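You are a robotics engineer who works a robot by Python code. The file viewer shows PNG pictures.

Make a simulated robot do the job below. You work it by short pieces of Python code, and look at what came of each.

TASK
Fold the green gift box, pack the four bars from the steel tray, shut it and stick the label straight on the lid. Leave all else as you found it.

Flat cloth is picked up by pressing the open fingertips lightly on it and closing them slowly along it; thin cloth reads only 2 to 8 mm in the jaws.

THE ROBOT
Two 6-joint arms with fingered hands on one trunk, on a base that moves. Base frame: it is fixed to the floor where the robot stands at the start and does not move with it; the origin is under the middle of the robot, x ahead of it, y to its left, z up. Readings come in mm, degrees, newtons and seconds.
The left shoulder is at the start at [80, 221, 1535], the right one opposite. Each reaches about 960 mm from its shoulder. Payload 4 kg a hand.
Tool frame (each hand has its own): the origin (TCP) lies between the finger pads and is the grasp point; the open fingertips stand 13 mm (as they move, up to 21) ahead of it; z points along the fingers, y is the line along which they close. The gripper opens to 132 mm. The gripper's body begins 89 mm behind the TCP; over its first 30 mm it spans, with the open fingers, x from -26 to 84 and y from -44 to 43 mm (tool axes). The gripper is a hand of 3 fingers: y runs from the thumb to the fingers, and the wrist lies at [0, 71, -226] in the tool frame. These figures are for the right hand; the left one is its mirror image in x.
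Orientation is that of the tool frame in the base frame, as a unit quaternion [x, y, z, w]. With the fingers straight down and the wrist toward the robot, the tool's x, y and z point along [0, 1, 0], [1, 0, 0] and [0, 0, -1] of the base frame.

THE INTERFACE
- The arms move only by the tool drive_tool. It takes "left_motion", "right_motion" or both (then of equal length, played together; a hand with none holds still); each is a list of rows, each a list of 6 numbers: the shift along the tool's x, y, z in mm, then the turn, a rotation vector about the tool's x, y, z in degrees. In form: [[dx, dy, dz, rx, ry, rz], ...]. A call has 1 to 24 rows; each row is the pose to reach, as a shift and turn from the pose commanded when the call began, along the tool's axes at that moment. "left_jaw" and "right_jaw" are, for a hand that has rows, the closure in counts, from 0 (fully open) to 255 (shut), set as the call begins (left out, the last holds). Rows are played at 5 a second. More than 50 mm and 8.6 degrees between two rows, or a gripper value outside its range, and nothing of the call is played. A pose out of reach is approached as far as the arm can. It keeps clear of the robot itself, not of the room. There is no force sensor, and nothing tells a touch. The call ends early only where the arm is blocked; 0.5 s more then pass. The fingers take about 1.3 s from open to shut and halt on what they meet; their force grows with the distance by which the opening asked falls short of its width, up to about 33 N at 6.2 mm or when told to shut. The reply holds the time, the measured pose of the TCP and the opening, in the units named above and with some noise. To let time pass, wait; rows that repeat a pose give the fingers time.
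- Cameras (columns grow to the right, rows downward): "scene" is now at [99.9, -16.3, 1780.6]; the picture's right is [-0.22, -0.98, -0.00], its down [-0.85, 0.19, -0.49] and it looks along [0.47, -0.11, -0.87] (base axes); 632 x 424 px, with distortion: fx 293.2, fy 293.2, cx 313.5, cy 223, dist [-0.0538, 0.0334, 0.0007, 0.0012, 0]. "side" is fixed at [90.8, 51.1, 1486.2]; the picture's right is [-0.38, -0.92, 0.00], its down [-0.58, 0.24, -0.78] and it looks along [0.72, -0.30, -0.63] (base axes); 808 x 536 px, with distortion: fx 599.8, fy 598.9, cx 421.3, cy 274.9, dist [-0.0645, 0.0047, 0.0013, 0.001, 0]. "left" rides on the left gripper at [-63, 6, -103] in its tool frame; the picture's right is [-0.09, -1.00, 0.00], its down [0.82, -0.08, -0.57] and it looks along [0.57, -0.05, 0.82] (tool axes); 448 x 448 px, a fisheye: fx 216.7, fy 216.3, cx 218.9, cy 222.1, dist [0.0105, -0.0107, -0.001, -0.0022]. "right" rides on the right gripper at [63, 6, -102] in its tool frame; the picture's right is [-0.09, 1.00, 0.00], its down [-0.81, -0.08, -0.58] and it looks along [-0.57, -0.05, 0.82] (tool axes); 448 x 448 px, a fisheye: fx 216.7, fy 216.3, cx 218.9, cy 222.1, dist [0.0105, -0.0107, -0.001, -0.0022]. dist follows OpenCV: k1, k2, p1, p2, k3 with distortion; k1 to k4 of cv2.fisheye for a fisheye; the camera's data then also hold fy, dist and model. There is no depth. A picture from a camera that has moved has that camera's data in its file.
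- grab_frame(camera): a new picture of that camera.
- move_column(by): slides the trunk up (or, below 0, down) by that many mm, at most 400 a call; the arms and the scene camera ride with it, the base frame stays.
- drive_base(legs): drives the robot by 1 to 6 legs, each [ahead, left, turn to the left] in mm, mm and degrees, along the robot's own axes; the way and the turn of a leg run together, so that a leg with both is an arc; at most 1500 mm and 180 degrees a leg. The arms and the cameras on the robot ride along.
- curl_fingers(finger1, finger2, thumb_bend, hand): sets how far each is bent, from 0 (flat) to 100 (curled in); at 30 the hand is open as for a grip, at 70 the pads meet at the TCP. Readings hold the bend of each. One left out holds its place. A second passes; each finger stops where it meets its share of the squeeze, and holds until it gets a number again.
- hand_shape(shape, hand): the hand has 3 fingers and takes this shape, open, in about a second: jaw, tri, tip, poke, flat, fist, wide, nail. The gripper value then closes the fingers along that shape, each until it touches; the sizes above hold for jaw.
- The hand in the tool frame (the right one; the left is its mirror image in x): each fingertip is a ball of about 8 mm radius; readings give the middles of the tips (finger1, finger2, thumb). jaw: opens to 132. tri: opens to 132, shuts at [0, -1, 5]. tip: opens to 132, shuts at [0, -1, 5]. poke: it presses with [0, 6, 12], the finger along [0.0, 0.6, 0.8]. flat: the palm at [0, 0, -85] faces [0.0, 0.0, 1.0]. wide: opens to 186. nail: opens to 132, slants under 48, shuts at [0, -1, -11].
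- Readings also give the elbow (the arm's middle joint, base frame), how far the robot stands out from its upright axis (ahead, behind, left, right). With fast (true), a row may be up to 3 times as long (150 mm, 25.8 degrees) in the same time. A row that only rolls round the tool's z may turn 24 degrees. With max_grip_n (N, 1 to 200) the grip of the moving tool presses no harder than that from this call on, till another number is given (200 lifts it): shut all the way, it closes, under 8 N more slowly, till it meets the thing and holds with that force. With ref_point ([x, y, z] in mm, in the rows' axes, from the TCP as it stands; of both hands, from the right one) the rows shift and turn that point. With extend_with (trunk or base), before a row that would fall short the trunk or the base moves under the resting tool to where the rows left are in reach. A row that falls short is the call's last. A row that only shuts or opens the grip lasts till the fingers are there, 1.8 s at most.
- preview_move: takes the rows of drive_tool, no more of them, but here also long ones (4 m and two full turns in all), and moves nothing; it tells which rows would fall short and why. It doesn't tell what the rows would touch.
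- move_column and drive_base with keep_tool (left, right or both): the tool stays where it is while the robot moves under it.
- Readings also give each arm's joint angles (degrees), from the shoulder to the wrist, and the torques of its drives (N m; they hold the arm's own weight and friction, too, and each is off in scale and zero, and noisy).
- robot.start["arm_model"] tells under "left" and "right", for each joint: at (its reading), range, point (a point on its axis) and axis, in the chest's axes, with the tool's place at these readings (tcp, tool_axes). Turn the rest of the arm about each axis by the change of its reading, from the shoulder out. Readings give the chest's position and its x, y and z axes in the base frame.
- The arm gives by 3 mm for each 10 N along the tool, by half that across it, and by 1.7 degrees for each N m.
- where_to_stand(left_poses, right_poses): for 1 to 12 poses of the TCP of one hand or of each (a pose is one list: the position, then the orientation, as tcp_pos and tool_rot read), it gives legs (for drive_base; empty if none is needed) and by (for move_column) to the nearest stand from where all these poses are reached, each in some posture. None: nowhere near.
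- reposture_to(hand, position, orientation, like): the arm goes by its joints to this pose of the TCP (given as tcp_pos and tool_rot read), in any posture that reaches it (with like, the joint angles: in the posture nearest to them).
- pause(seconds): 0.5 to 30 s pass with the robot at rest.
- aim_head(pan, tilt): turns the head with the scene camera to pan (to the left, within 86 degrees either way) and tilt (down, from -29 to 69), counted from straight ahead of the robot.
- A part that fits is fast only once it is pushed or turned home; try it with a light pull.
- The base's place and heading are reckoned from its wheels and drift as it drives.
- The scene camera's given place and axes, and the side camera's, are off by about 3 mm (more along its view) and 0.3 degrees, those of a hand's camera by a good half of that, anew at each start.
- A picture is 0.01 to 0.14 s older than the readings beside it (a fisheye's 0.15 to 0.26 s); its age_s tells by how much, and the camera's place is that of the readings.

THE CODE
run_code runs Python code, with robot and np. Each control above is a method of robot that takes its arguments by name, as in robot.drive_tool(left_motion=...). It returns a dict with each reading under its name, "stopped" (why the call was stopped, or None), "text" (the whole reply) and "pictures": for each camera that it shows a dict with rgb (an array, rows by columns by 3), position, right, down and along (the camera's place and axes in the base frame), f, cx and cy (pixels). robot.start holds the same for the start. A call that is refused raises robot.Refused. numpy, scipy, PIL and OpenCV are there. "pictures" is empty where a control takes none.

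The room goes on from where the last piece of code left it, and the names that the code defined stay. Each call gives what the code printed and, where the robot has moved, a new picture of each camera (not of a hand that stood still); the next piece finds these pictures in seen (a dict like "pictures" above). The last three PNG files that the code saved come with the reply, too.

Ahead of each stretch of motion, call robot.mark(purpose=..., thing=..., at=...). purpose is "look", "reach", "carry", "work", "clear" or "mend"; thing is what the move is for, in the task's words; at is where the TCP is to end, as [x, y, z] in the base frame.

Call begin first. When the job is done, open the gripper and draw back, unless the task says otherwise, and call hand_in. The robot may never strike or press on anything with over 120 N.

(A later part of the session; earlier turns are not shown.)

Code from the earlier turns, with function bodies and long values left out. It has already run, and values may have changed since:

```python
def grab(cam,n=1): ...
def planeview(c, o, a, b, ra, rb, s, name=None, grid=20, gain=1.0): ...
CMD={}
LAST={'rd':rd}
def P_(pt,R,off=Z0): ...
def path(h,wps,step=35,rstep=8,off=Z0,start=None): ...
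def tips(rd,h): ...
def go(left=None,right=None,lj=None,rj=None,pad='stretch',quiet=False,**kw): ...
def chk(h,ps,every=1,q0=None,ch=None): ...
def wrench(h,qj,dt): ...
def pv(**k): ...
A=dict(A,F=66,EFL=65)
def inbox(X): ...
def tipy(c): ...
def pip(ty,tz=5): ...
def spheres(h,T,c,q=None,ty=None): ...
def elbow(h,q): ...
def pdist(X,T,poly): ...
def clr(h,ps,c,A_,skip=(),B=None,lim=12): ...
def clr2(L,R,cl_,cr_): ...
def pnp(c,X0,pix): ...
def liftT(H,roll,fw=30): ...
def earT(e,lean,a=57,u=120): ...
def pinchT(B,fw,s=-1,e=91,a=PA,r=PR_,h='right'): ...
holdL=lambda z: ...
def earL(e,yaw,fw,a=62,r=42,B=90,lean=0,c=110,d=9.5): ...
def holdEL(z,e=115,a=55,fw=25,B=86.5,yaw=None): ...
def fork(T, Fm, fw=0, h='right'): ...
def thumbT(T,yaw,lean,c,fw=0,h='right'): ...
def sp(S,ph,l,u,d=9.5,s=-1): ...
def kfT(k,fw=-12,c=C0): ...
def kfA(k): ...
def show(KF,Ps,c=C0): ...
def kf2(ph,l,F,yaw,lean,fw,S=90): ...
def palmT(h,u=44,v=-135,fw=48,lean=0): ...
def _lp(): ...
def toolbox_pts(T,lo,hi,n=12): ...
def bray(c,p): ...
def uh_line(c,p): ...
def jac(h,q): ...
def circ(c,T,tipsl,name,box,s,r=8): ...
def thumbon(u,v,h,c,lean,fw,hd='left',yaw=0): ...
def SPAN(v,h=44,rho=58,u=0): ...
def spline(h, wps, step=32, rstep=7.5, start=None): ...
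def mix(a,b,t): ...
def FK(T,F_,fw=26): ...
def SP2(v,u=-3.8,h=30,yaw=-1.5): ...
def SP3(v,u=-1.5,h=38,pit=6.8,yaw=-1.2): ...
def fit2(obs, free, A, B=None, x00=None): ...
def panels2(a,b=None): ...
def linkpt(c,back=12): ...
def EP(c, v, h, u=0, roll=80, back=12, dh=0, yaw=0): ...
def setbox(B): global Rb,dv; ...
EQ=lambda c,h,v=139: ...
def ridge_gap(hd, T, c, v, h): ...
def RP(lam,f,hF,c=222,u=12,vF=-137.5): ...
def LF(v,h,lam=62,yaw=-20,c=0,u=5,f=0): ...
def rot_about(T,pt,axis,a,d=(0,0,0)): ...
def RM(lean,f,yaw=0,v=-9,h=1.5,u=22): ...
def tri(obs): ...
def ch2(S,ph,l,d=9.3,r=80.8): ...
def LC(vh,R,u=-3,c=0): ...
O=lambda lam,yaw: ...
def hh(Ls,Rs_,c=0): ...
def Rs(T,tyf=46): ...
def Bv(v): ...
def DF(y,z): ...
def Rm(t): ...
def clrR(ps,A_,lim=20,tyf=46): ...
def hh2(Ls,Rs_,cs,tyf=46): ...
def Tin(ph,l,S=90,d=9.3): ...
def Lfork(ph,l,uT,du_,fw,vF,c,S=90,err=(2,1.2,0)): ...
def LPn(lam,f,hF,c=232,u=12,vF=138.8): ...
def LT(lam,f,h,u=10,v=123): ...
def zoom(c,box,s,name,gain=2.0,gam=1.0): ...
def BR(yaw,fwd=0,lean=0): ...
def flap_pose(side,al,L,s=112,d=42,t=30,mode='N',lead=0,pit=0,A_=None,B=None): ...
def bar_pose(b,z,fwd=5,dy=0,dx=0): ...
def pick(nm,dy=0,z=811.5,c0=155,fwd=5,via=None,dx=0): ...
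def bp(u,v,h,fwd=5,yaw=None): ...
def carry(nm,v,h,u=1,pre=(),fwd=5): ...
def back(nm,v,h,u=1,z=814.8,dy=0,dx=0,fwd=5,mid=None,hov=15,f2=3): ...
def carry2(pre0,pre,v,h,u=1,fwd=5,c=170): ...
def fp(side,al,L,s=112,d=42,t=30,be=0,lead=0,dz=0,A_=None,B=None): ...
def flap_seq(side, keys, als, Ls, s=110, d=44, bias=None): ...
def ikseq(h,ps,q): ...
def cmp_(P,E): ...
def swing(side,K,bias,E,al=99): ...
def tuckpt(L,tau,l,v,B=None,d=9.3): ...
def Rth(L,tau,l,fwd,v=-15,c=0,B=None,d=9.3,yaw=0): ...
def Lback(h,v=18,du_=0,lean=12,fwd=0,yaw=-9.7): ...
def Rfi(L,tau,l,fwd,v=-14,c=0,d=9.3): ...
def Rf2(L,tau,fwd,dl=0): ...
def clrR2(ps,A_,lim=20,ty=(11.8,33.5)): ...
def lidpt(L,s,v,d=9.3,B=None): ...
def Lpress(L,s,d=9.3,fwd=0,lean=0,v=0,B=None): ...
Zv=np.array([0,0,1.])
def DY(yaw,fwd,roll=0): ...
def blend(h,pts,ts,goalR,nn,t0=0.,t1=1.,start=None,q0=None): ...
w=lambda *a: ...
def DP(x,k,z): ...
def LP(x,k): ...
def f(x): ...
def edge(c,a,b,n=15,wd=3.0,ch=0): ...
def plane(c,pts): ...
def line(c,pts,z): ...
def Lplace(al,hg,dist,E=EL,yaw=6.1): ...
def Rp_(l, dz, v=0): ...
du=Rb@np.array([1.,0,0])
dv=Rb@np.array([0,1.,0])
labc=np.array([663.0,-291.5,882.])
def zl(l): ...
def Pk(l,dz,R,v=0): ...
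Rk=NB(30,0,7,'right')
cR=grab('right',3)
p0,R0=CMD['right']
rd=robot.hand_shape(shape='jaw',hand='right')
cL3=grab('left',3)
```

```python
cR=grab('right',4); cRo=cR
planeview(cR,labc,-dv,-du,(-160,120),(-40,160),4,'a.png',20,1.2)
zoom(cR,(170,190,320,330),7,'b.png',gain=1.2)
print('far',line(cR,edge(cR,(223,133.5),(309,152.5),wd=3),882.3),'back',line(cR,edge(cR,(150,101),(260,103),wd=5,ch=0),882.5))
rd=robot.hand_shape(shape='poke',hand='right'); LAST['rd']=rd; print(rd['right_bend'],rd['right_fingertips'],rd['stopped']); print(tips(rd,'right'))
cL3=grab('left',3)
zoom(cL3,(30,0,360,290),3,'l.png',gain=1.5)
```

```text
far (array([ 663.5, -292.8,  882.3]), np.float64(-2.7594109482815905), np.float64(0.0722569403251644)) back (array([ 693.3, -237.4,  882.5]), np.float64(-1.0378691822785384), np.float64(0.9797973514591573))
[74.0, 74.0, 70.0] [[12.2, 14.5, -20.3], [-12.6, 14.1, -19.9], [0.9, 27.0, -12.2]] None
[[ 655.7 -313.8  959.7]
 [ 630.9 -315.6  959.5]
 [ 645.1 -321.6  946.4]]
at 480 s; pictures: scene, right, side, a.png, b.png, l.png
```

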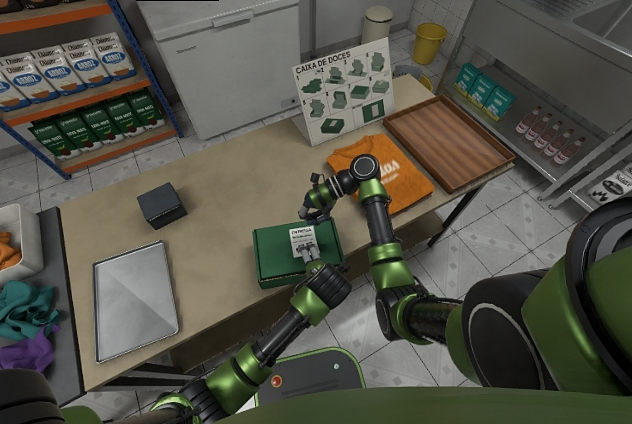

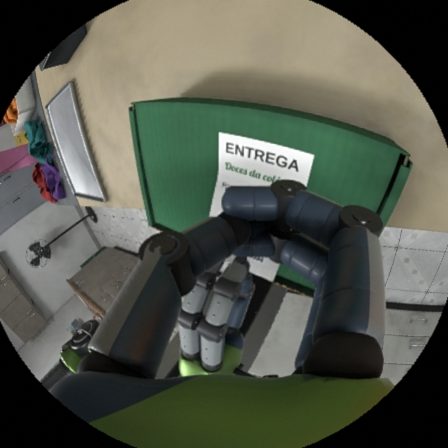

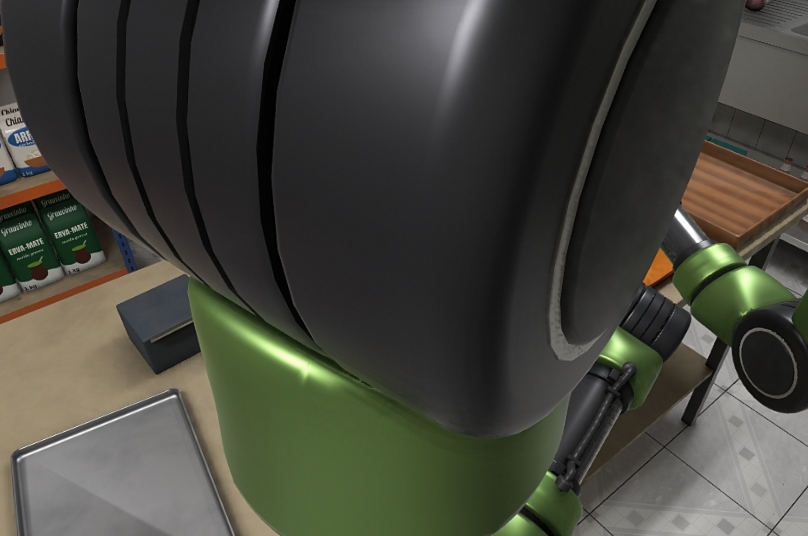

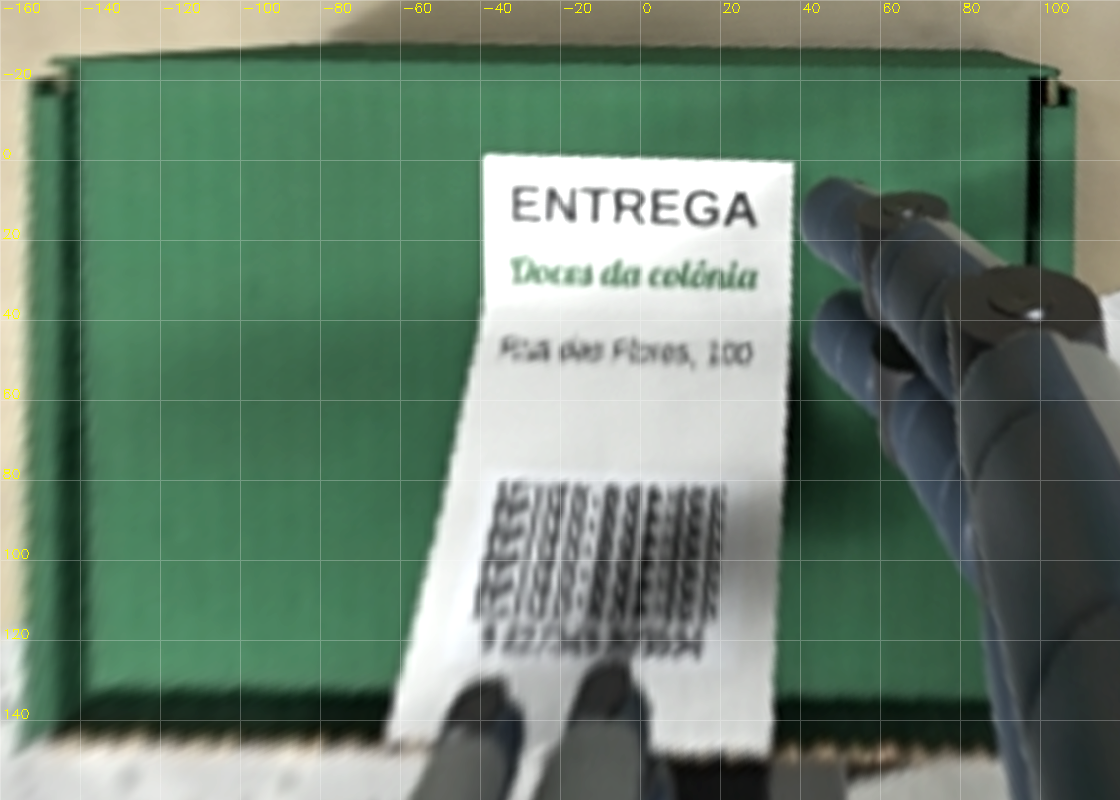

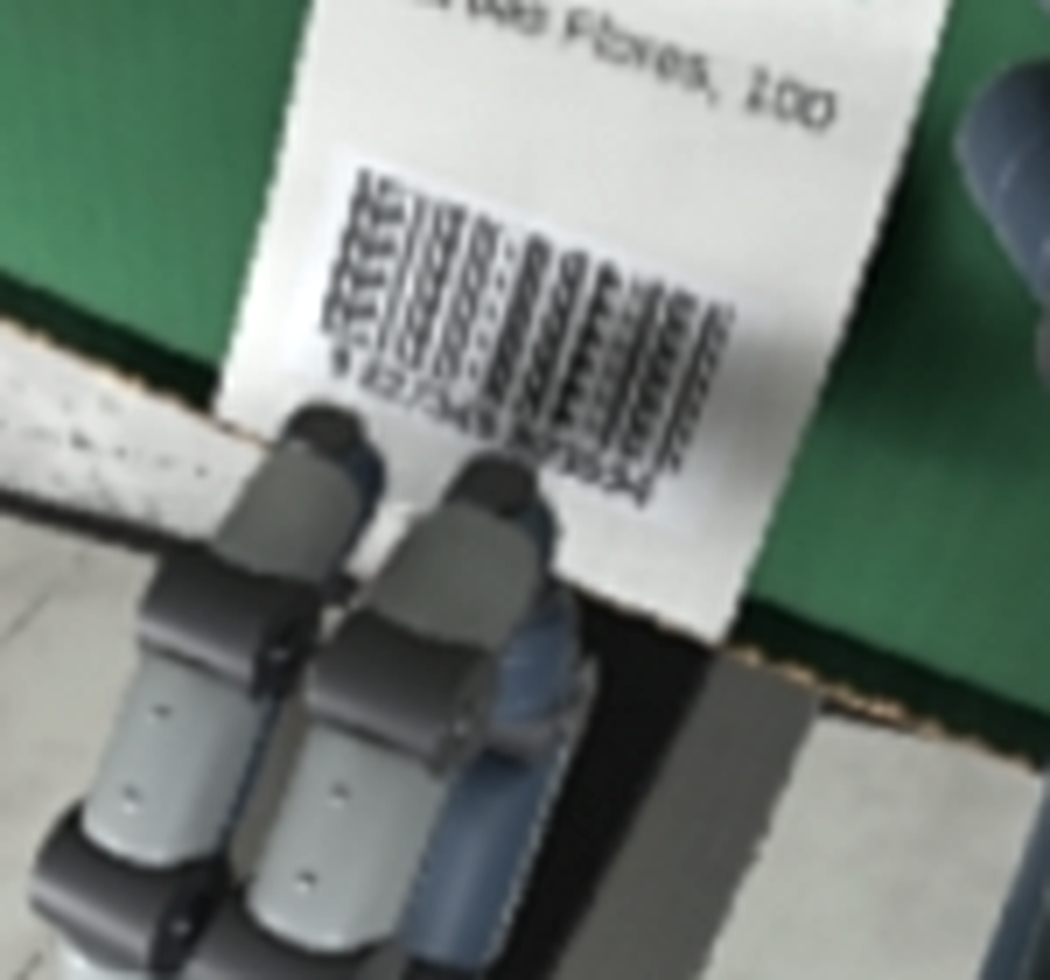

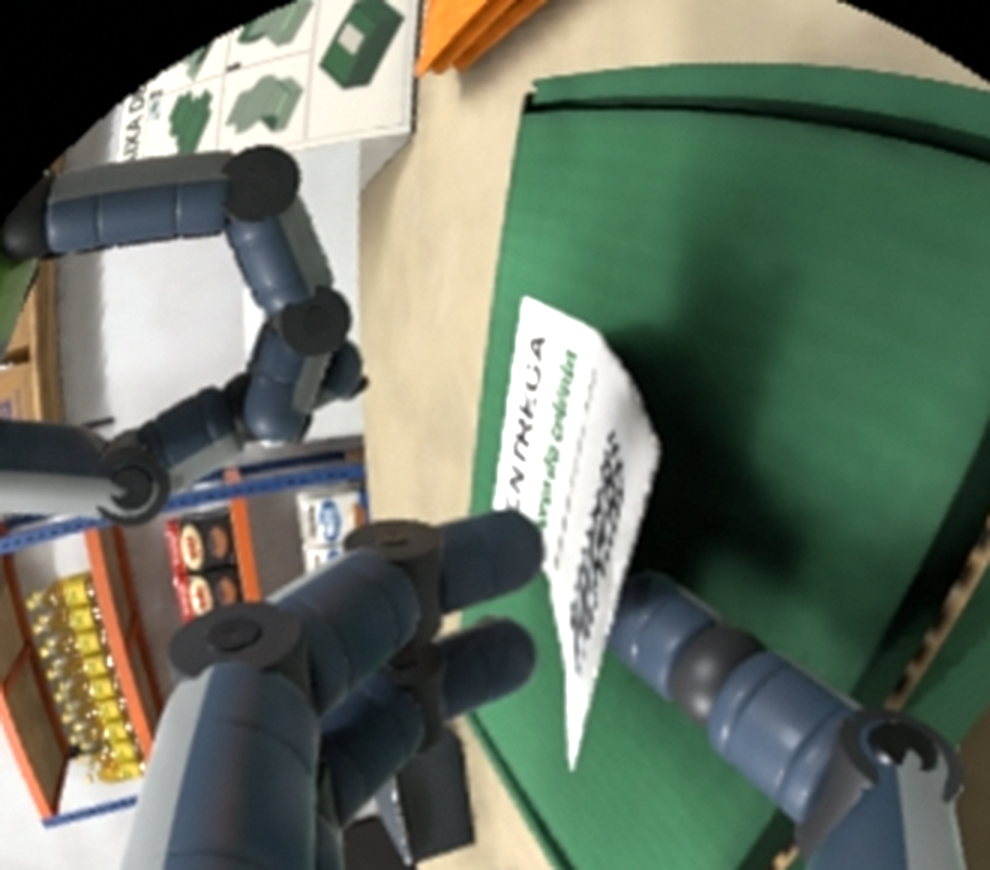

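```python
ER=np.array([0.2,-1.8,0.5]); labc=np.array([664.0,-290.5,882.])
PK=np.array([0.9,27,-12.2])
def Pk(l,dz,R=None,v=0):
    X=labc-du*l+dv*v; X[2]=zl(l)+8+dz
    return cmp_(P_(X,Rk if R is None else R,PK),ER)
pR=path('right',[Pk(24,14),Pk(24,4)],step=18)+[Pk(24,z) for z in(0,-3,-5.5)]; print(len(pR))
clr2([CMD['left']],pR,232,255)
robot.mark(purpose='mend',thing='label and green gift box',at=[float(x) for x in pR[-1][0]])
rd=go(right=pR)
cL3=grab('left',3); cR=grab('right',3)
zoom(cL3,(30,0,360,290),3,'l.png',gain=1.5)
```

```text
7
hands (37.4, 2, 'wrist', 'arm')
t 482.2 stopped None chest [129.0, -214.3, 1440.3]
left tcp [ 557.8 -288.2  915.8] err [-0.6  2.7  0.5] aerr [-0.1  0.  -0.1] w 12.1 q [-58.3, -2.7, 0.0, 103.3, -18.0, -91.6, 62.6]
   tips [[569.8, -299.2, 925.2], [566.6, -275.3, 924.9], [553.2, -287.7, 900.3]] local [[-12.2, 13.5, 4.7], [11.9, 13.0, 4.2], [1.0, -15.7, 3.9]] tq [1.53, 7.26, -0.68, 10.1, -0.24, -0.01, 0.24]
right tcp [ 636.6 -260.7  891.9] err [ 0.5 -1.9  5.5] aerr [-0.2 -0.3 -0.2] w 0.1 q [-0.6, 9.6, 0.0, 82.8, 69.8, -95.4, 90.0]
   tips [[650.8, -281.8, 905.2], [627.0, -283.8, 904.1], [639.5, -290.3, 891.8]] local [[12.3, 12.8, -22.6], [-11.6, 13.1, -21.6], [0.2, 25.8, -14.7]] tq [-0.31, 7.57, -0.58, 1.73, -1.5, 0.21, -0.14]
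at 482 s; pictures: scene, right, side, l.png
```

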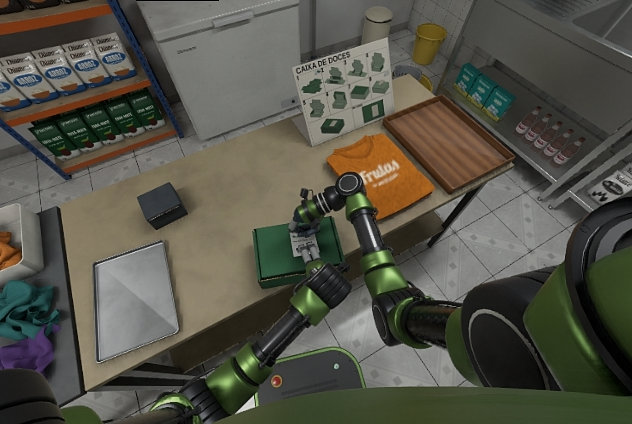

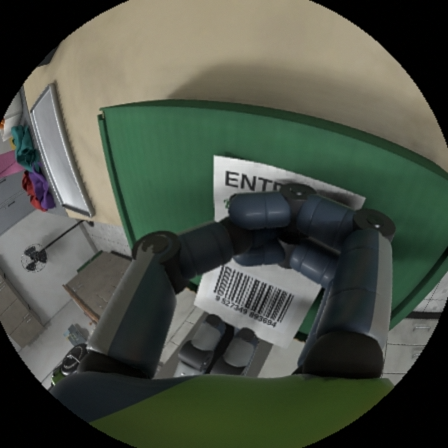

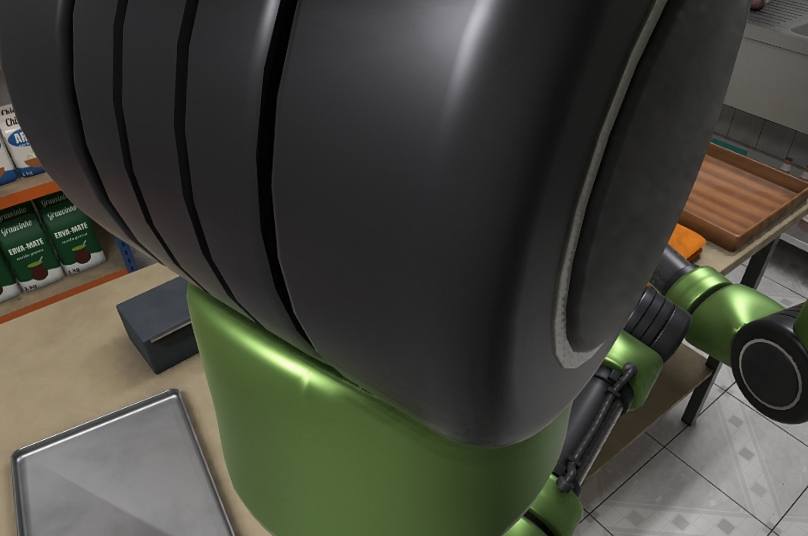

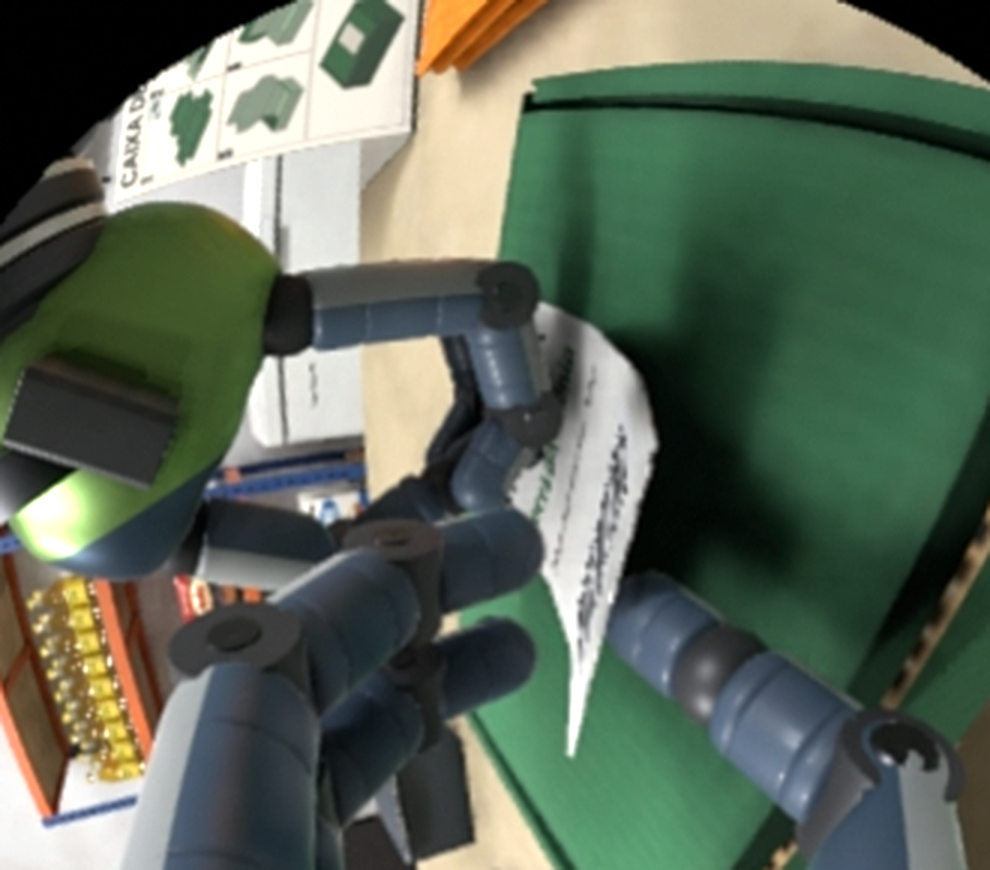

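```python
p0,R0=CMD['left']; cR0=cR
pL=[(p0-du*d,R0) for d in(1,4,7,10,13,16)]
robot.mark(purpose='mend',thing='label',at=[float(x) for x in pL[-1][0]])
rd=go(left=pL,right=[Pk(24,-7)]*6)
cL3=grab('left',3); cR=grab('right',3)
zoom(cL3,(30,0,360,290),3,'l.png',gain=1.5); planeview(cR,labc,-dv,-du,(-160,120),(-40,160),4,'a.png',20,1.2)
```

```text
t 484.2 stopped None chest [128.9, -214.7, 1440.2]
left tcp [ 542.7 -287.5  915.7] err [0.3 3.  0.4] aerr [-0.   0.1 -0. ] w 12.0 q [-60.4, -3.9, 0.0, 104.6, -18.3, -92.3, 64.6]
   tips [[554.8, -298.5, 925.0], [551.5, -274.6, 924.8], [538.1, -287.0, 900.2]] local [[-12.2, 13.5, 4.7], [11.9, 13.0, 4.2], [1.0, -15.7, 3.9]] tq [1.34, 6.67, -0.73, 9.87, -0.23, 0.0, 0.25]
right tcp [ 636.7 -261.   891.8] err [ 0.6 -2.2  6.9] aerr [-0.3 -0.5 -0.1] w 0.1 q [-0.6, 9.6, 0.0, 82.8, 69.7, -95.4, 90.0]
   tips [[650.9, -282.1, 905.2], [627.1, -284.1, 904.0], [639.4, -289.5, 892.1]] local [[12.3, 12.8, -22.6], [-11.6, 13.1, -21.6], [0.0, 24.7, -14.4]] tq [-1.25, 7.09, -0.47, 0.99, -1.28, 0.27, -0.18]
at 484 s; pictures: scene, left, side, l.png, a.png
```

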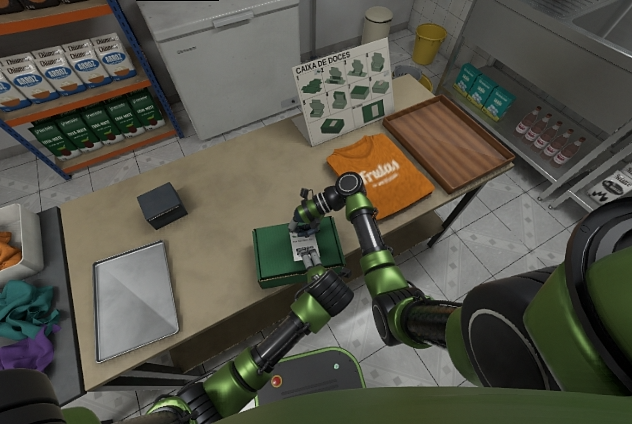

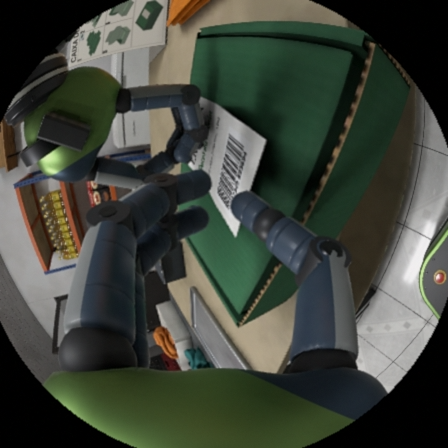

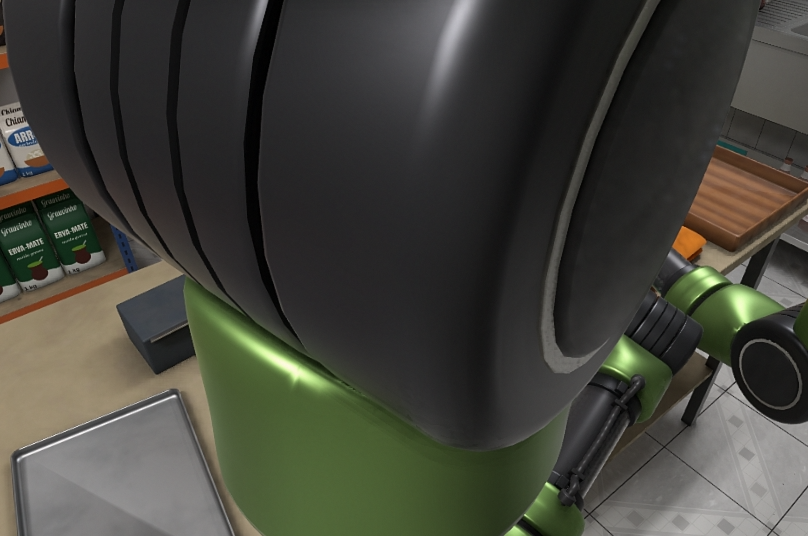

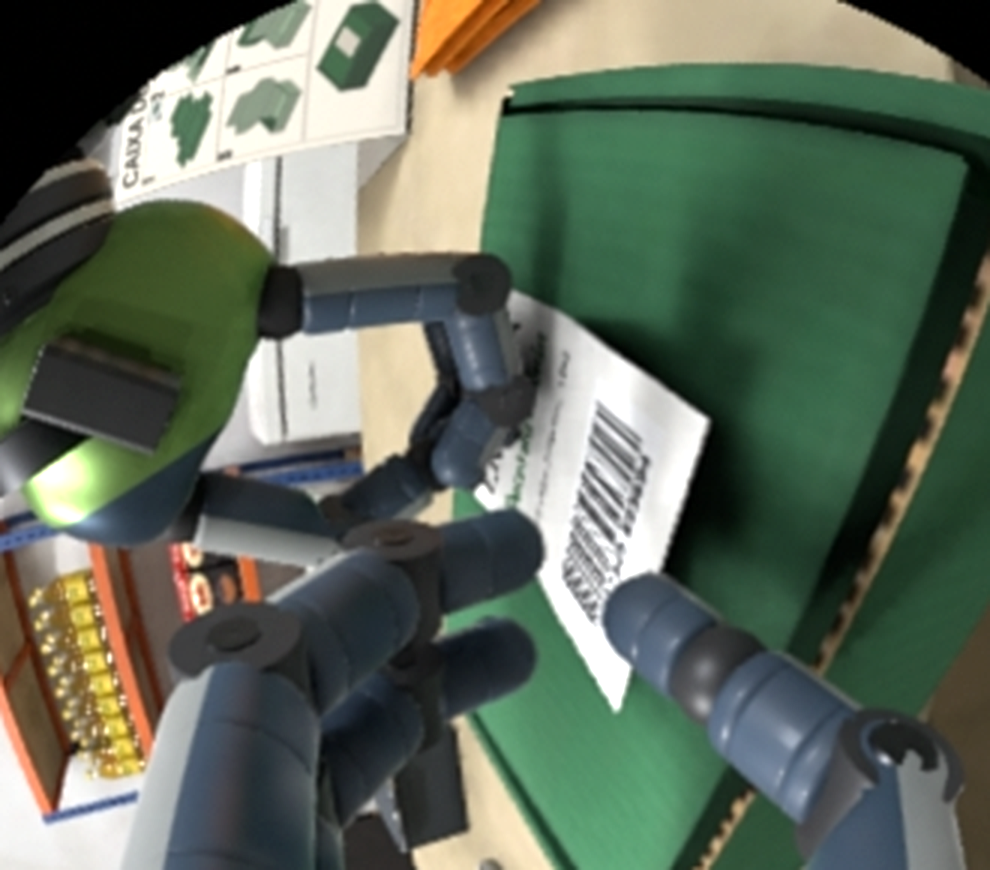

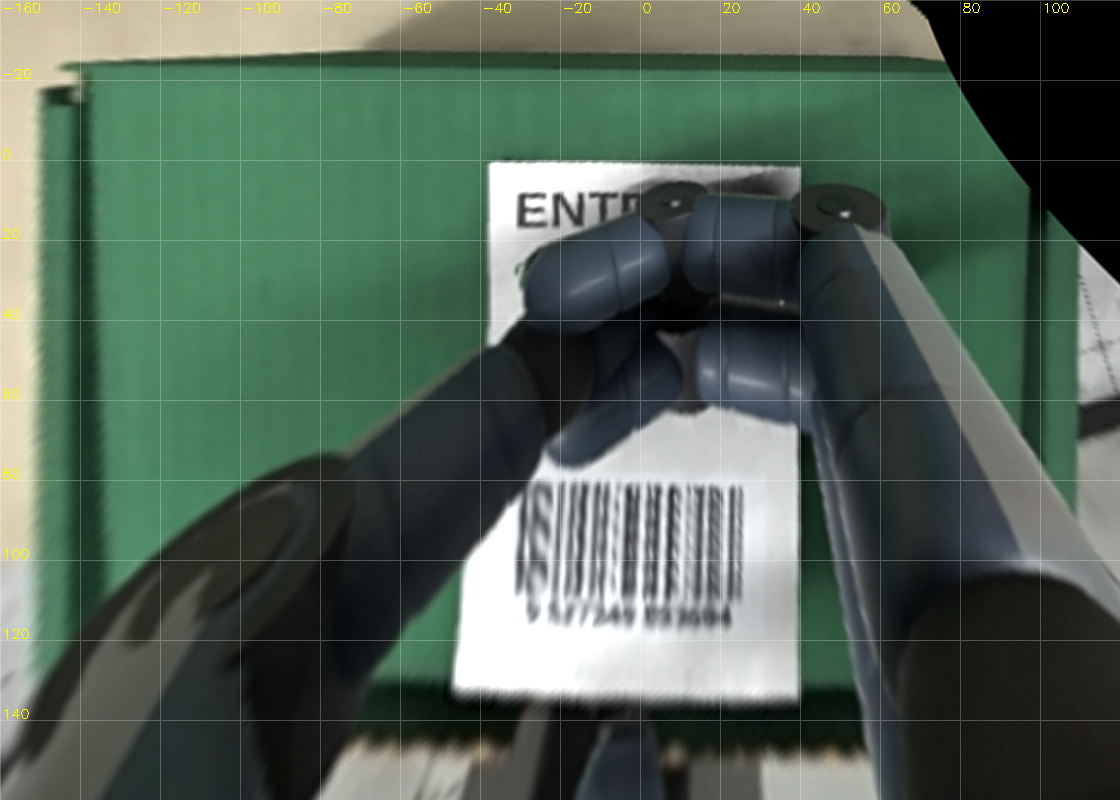

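```python
EL=np.array([1.0,2.5,0.]); p0,R0=CMD['left']; R1=DY(3,60)
stop=cmp_(P_(w(-94,-2,52),R1,[0,13.3,4.5]),EL); print(inbox(p0),inbox(stop[0]))
wps=[(p0-du*30+dv*4-Zv*2,R0),(p0-du*55+dv*12-Zv*24,DY(4.5,60)),(stop[0]-du*7+Zv*12,R1),stop]
pL=spline('left',wps,step=18); print(len(pL))
clr('left',[(P[0]+EL,P[1]) for P in pL[:-1]],232,A,lim=20); clr('left',[(P[0]+EL,P[1]) for P in pL[-1:]],232,A,lim=20); chk('left',pL)
pR=[Pk(24,z) for z in np.linspace(-6.5,-3,len(pL))]; clr2(pL,pR,232,255); clr2([stop],[Pk(l,-3) for l in(24,60,108)],232,255); chk('right',[Pk(108,-3)])
robot.mark(purpose='reach',thing='green gift box',at=[float(x) for x in stop[0]])
rd=go(left=pL,right=pR)
cL3=grab('left',3); cR=grab('right',3)
zoom(cL3,(0,0,448,448),2,'l.png',gain=1.5); planeview(cR,labc,-dv,-du,(-160,120),(-40,160),4,'a.png',20,1.2)
```

```text
[[-56.  -26.3 113.3]] [[-105.4   -5.4   42.7]]
6
left clear {'F': (6.8, 4, 'f20'), 'L': (15.0, 0, 'th0'), 'T': (15.0, 0, 'th0')}
left clear {'F': (0.5, 0, 'f20'), 'L': (19.6, 0, 'f21'), 'T': (12.1, 0, 'f20'), 'table': (11.4, 0, 'th4')}
left 6 rows; worst 0.0 qmin [-67.2 -10.9   0.   98.9 -18.9 -93.1  67.2] qmax [-62.9  -4.8   0.  106.5 -18.6 -81.7  71. ] end [-65.6 -10.3   0.   98.9 -18.7 -81.7  70.5]
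hands (38.8, 0, 'wrist', 'arm')
hands (27.1, 2, 'f11', 'f20')
right 1 rows; worst 0.0 qmin [ -1.1  -2.6   0.   95.8  70.3 -95.6  91.6] qmax [ -1.1  -2.6   0.   95.8  70.3 -95.6  91.6] end [ -1.1  -2.6   0.   95.8  70.3 -95.6  91.6]
t 486.0 stopped None chest [129.9, -215.2, 1440.2]
left tcp [ 493.3 -266.8  846.3] err [-0.1  1.5  1.6] aerr [-0.  -0.1 -0. ] w 12.0 q [-66.2, -11.1, 0.0, 99.9, -19.1, -81.9, 71.1]
   tips [[504.7, -278.4, 855.7], [502.8, -254.4, 855.5], [488.8, -266.0, 830.7]] local [[-12.2, 13.5, 4.7], [11.9, 13.0, 4.2], [1.0, -15.7, 3.9]] tq [2.36, 4.19, -0.47, 9.19, -0.28, 0.01, 0.24]
right tcp [ 636.7 -260.8  892. ] err [ 0.6 -2.   3.1] aerr [-0.  -0.4 -0. ] w 0.1 q [-0.6, 9.6, 0.0, 82.8, 70.0, -95.6, 90.1]
   tips [[651.0, -281.9, 905.3], [627.2, -283.9, 904.1], [639.4, -289.3, 892.2]] local [[12.3, 12.8, -22.6], [-11.6, 13.1, -21.6], [0.0, 24.7, -14.4]] tq [-0.67, 9.86, -0.72, 3.13, 0.1, -0.35, 0.01]
at 486 s; pictures: scene, left, side, l.png, a.png
```

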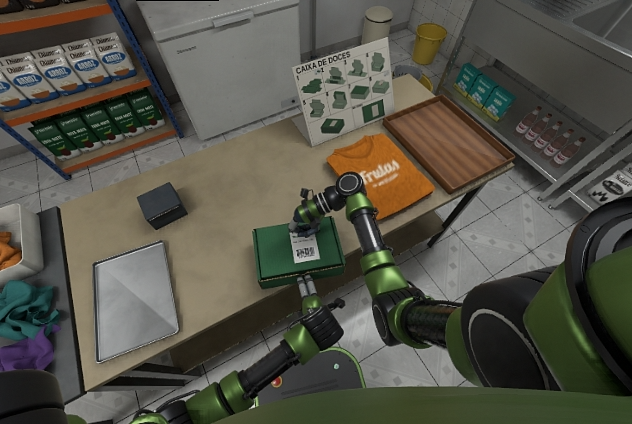

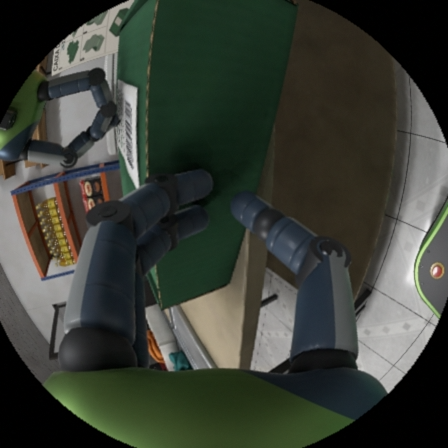

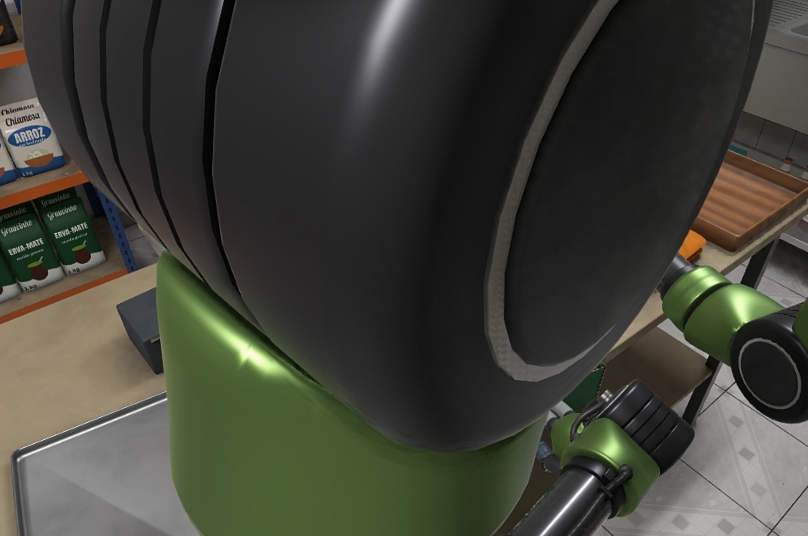

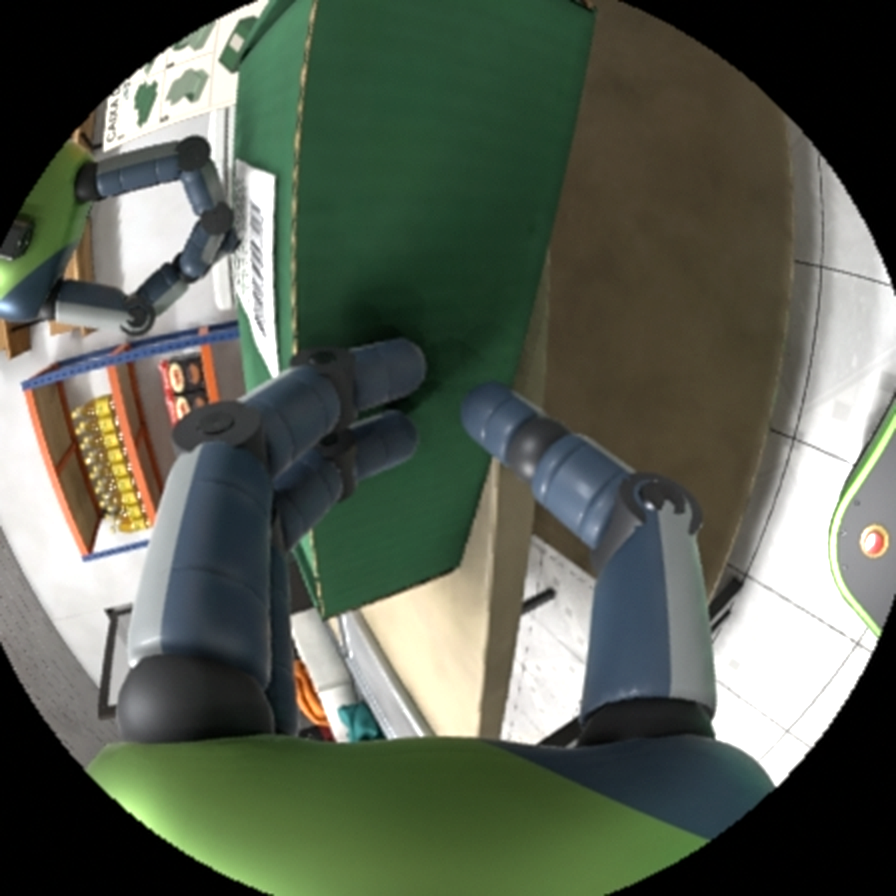

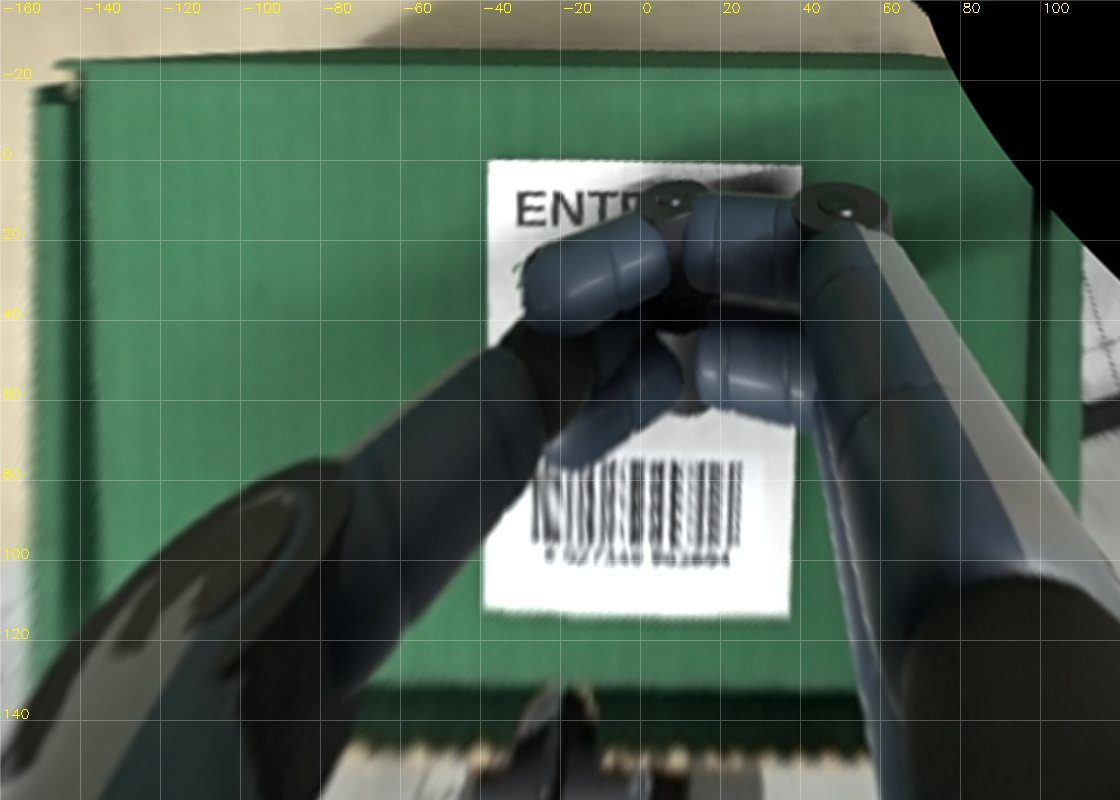

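```python
pR=[Pk(l,-3) for l in(30,42,55,68,81,94,104)]
robot.mark(purpose='work',thing='label',at=[float(x) for x in pR[-1][0]])
rd=go(right=pR)
cL3=grab('left',3); cR=grab('right',3)
zoom(cL3,(0,0,260,260),4,'l.png',gain=1.5); planeview(cR,labc,-dv,-du,(-160,120),(-40,160),4,'a.png',20,1.2)
```

```text
t 487.9 stopped None chest [129.4, -215.1, 1440.3]
left tcp [ 493.1 -266.6  846.3] err [-0.3  1.7  1.6] aerr [ 0.  -0.1 -0.1] w 12.0 q [-66.1, -11.1, 0.0, 99.9, -19.0, -81.9, 71.0]
   tips [[504.5, -278.2, 855.7], [502.6, -254.2, 855.5], [488.6, -265.8, 830.7]] local [[-12.2, 13.5, 4.7], [11.9, 13.0, 4.2], [1.0, -15.7, 3.9]] tq [1.54, 4.9, -0.71, 9.87, -0.55, 0.1, 0.29]
right tcp [ 558.2 -258.2  889.1] err [ 2.1 -1.5  2. ] aerr [-0.  -0.4 -0. ] w 0.1 q [-1.0, -2.7, 0.0, 96.7, 70.2, -95.7, 91.8]
   tips [[572.5, -279.3, 902.4], [548.7, -281.3, 901.2], [560.9, -286.7, 889.3]] local [[12.3, 12.8, -22.6], [-11.6, 13.1, -21.6], [0.0, 24.7, -14.4]] tq [-1.38, 5.72, -0.49, 4.03, 0.17, -0.55, 0.17]
at 488 s; pictures: scene, right, side, l.png, a.png
```

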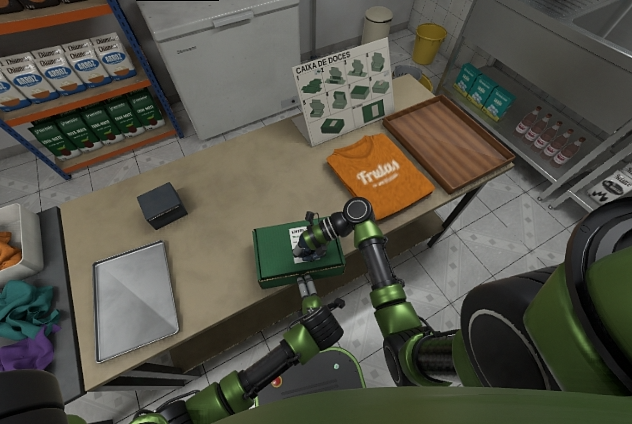

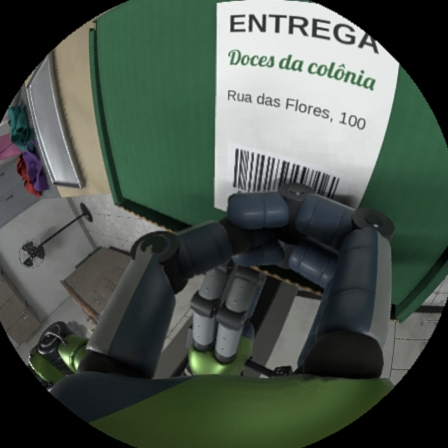

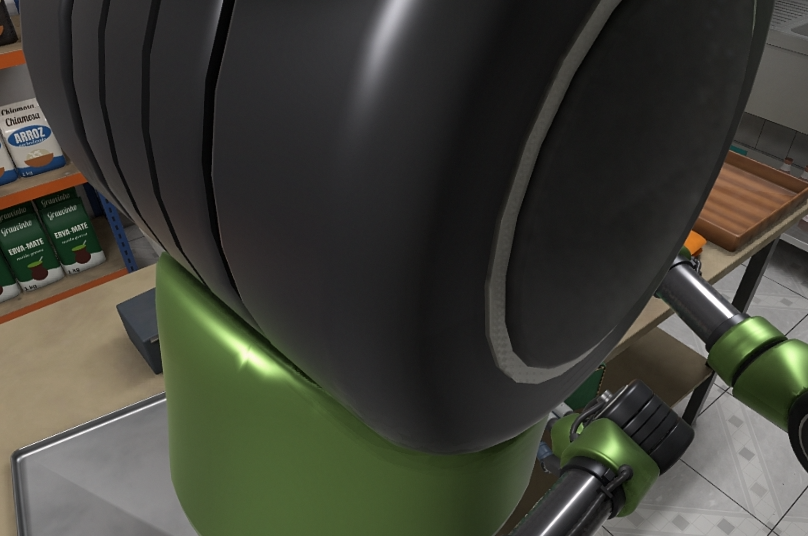

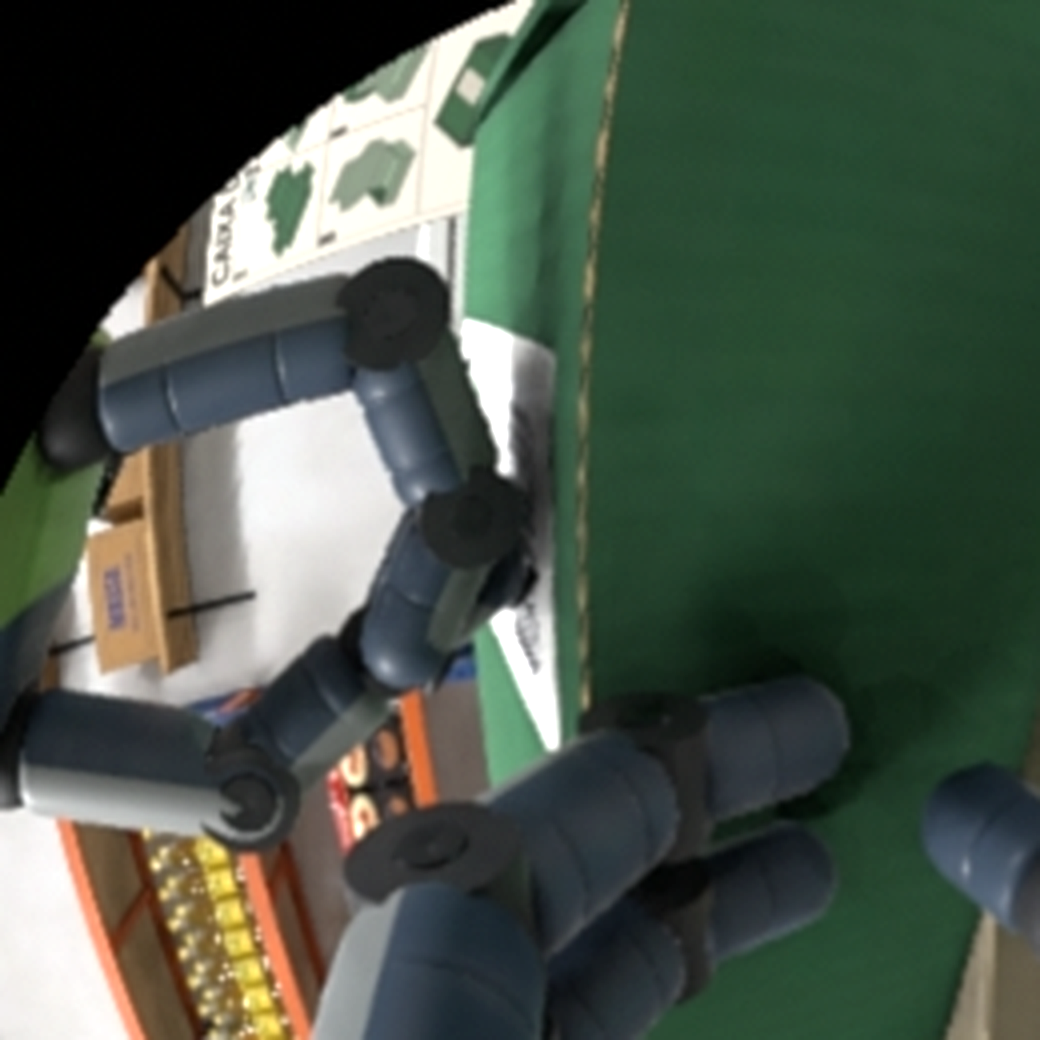

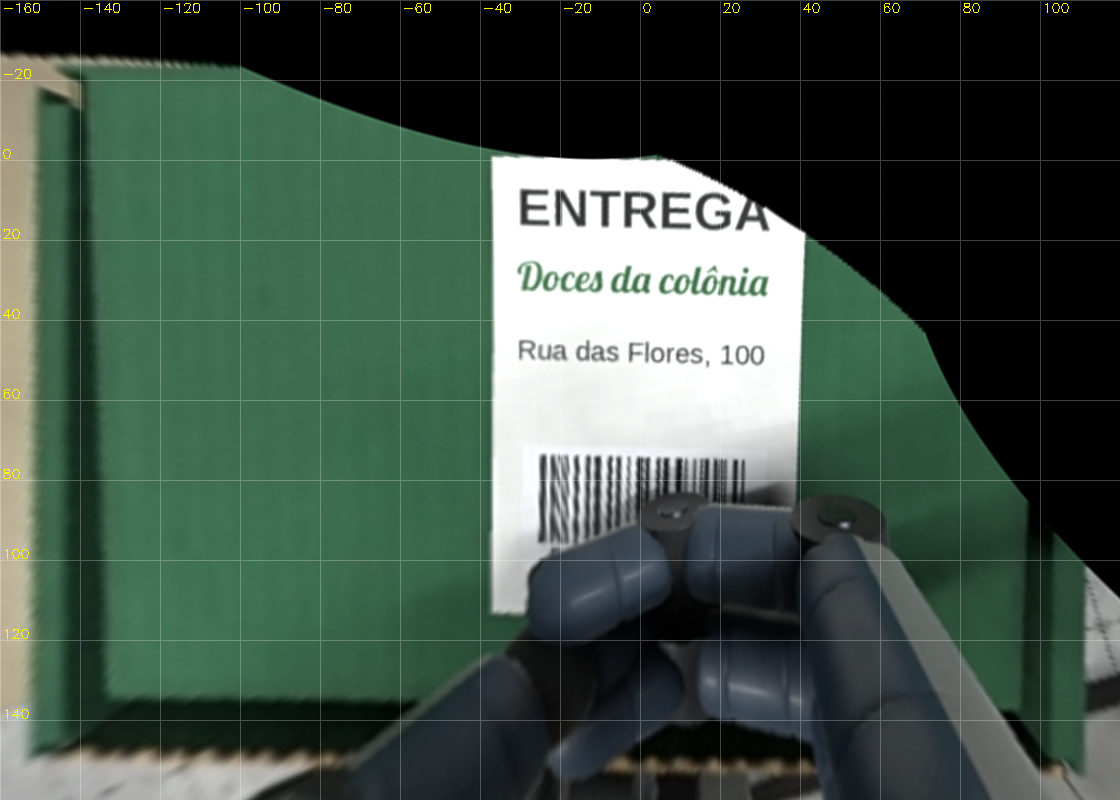

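```python
def Ps(l,v): return Pk(l,-3.2-1.3*(l-24)/80,None,v)
keys=[(108,8),(105,20),(88,23),(66,23),(44,23),(22,23),(8,18),(6,0),(8,-18),(22,-23),(44,-23),(66,-23),(88,-23),(107,-22)]
pR=[Ps(*k) for k in keys]; clr2([CMD['left']],pR,232,255); pv(right=pR)
robot.mark(purpose='work',thing='label',at=[float(x) for x in pR[-1][0]])
rd=go(right=pR)
cL3=grab('left',3); cR=grab('right',3)
zoom(cL3,(0,0,448,448),2,'l.png',gain=1.5); planeview(cR,labc,-dv,-du,(-160,120),(-40,160),4,'a.png',20,1.2)
```

```text
hands (25.7, 13, 'f21', 'f20')
every row is in reach
t 491.2 stopped None chest [129.3, -215.2, 1440.4]
left tcp [ 493.7 -266.6  846. ] err [0.3 1.7 1.3] aerr [-0.  -0.1 -0. ] w 11.7 q [-66.0, -11.1, 0.0, 99.8, -19.0, -81.8, 70.9]
   tips [[506.0, -278.2, 855.9], [503.2, -254.2, 855.2], [489.2, -265.8, 830.4]] local [[-12.2, 14.4, 5.2], [11.9, 13.0, 4.2], [1.0, -15.7, 3.9]] tq [1.41, 4.83, -0.57, 9.83, -0.37, -0.02, 0.27]
right tcp [ 553.2 -281.3  889.8] err [ 0.7 -2.7  4.3] aerr [-0.1 -0.5  0.1] w 0.1 q [2.6, -3.2, 0.0, 97.3, 70.2, -99.0, 90.5]
   tips [[567.5, -302.4, 903.2], [543.7, -304.4, 901.9], [556.9, -310.4, 888.3]] local [[12.3, 12.8, -22.6], [-11.6, 13.1, -21.6], [0.9, 26.2, -13.3]] tq [-1.5, 4.44, -0.69, 3.29, -0.03, -0.69, 0.25]
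at 491 s; pictures: scene, right, side, l.png, a.png
```

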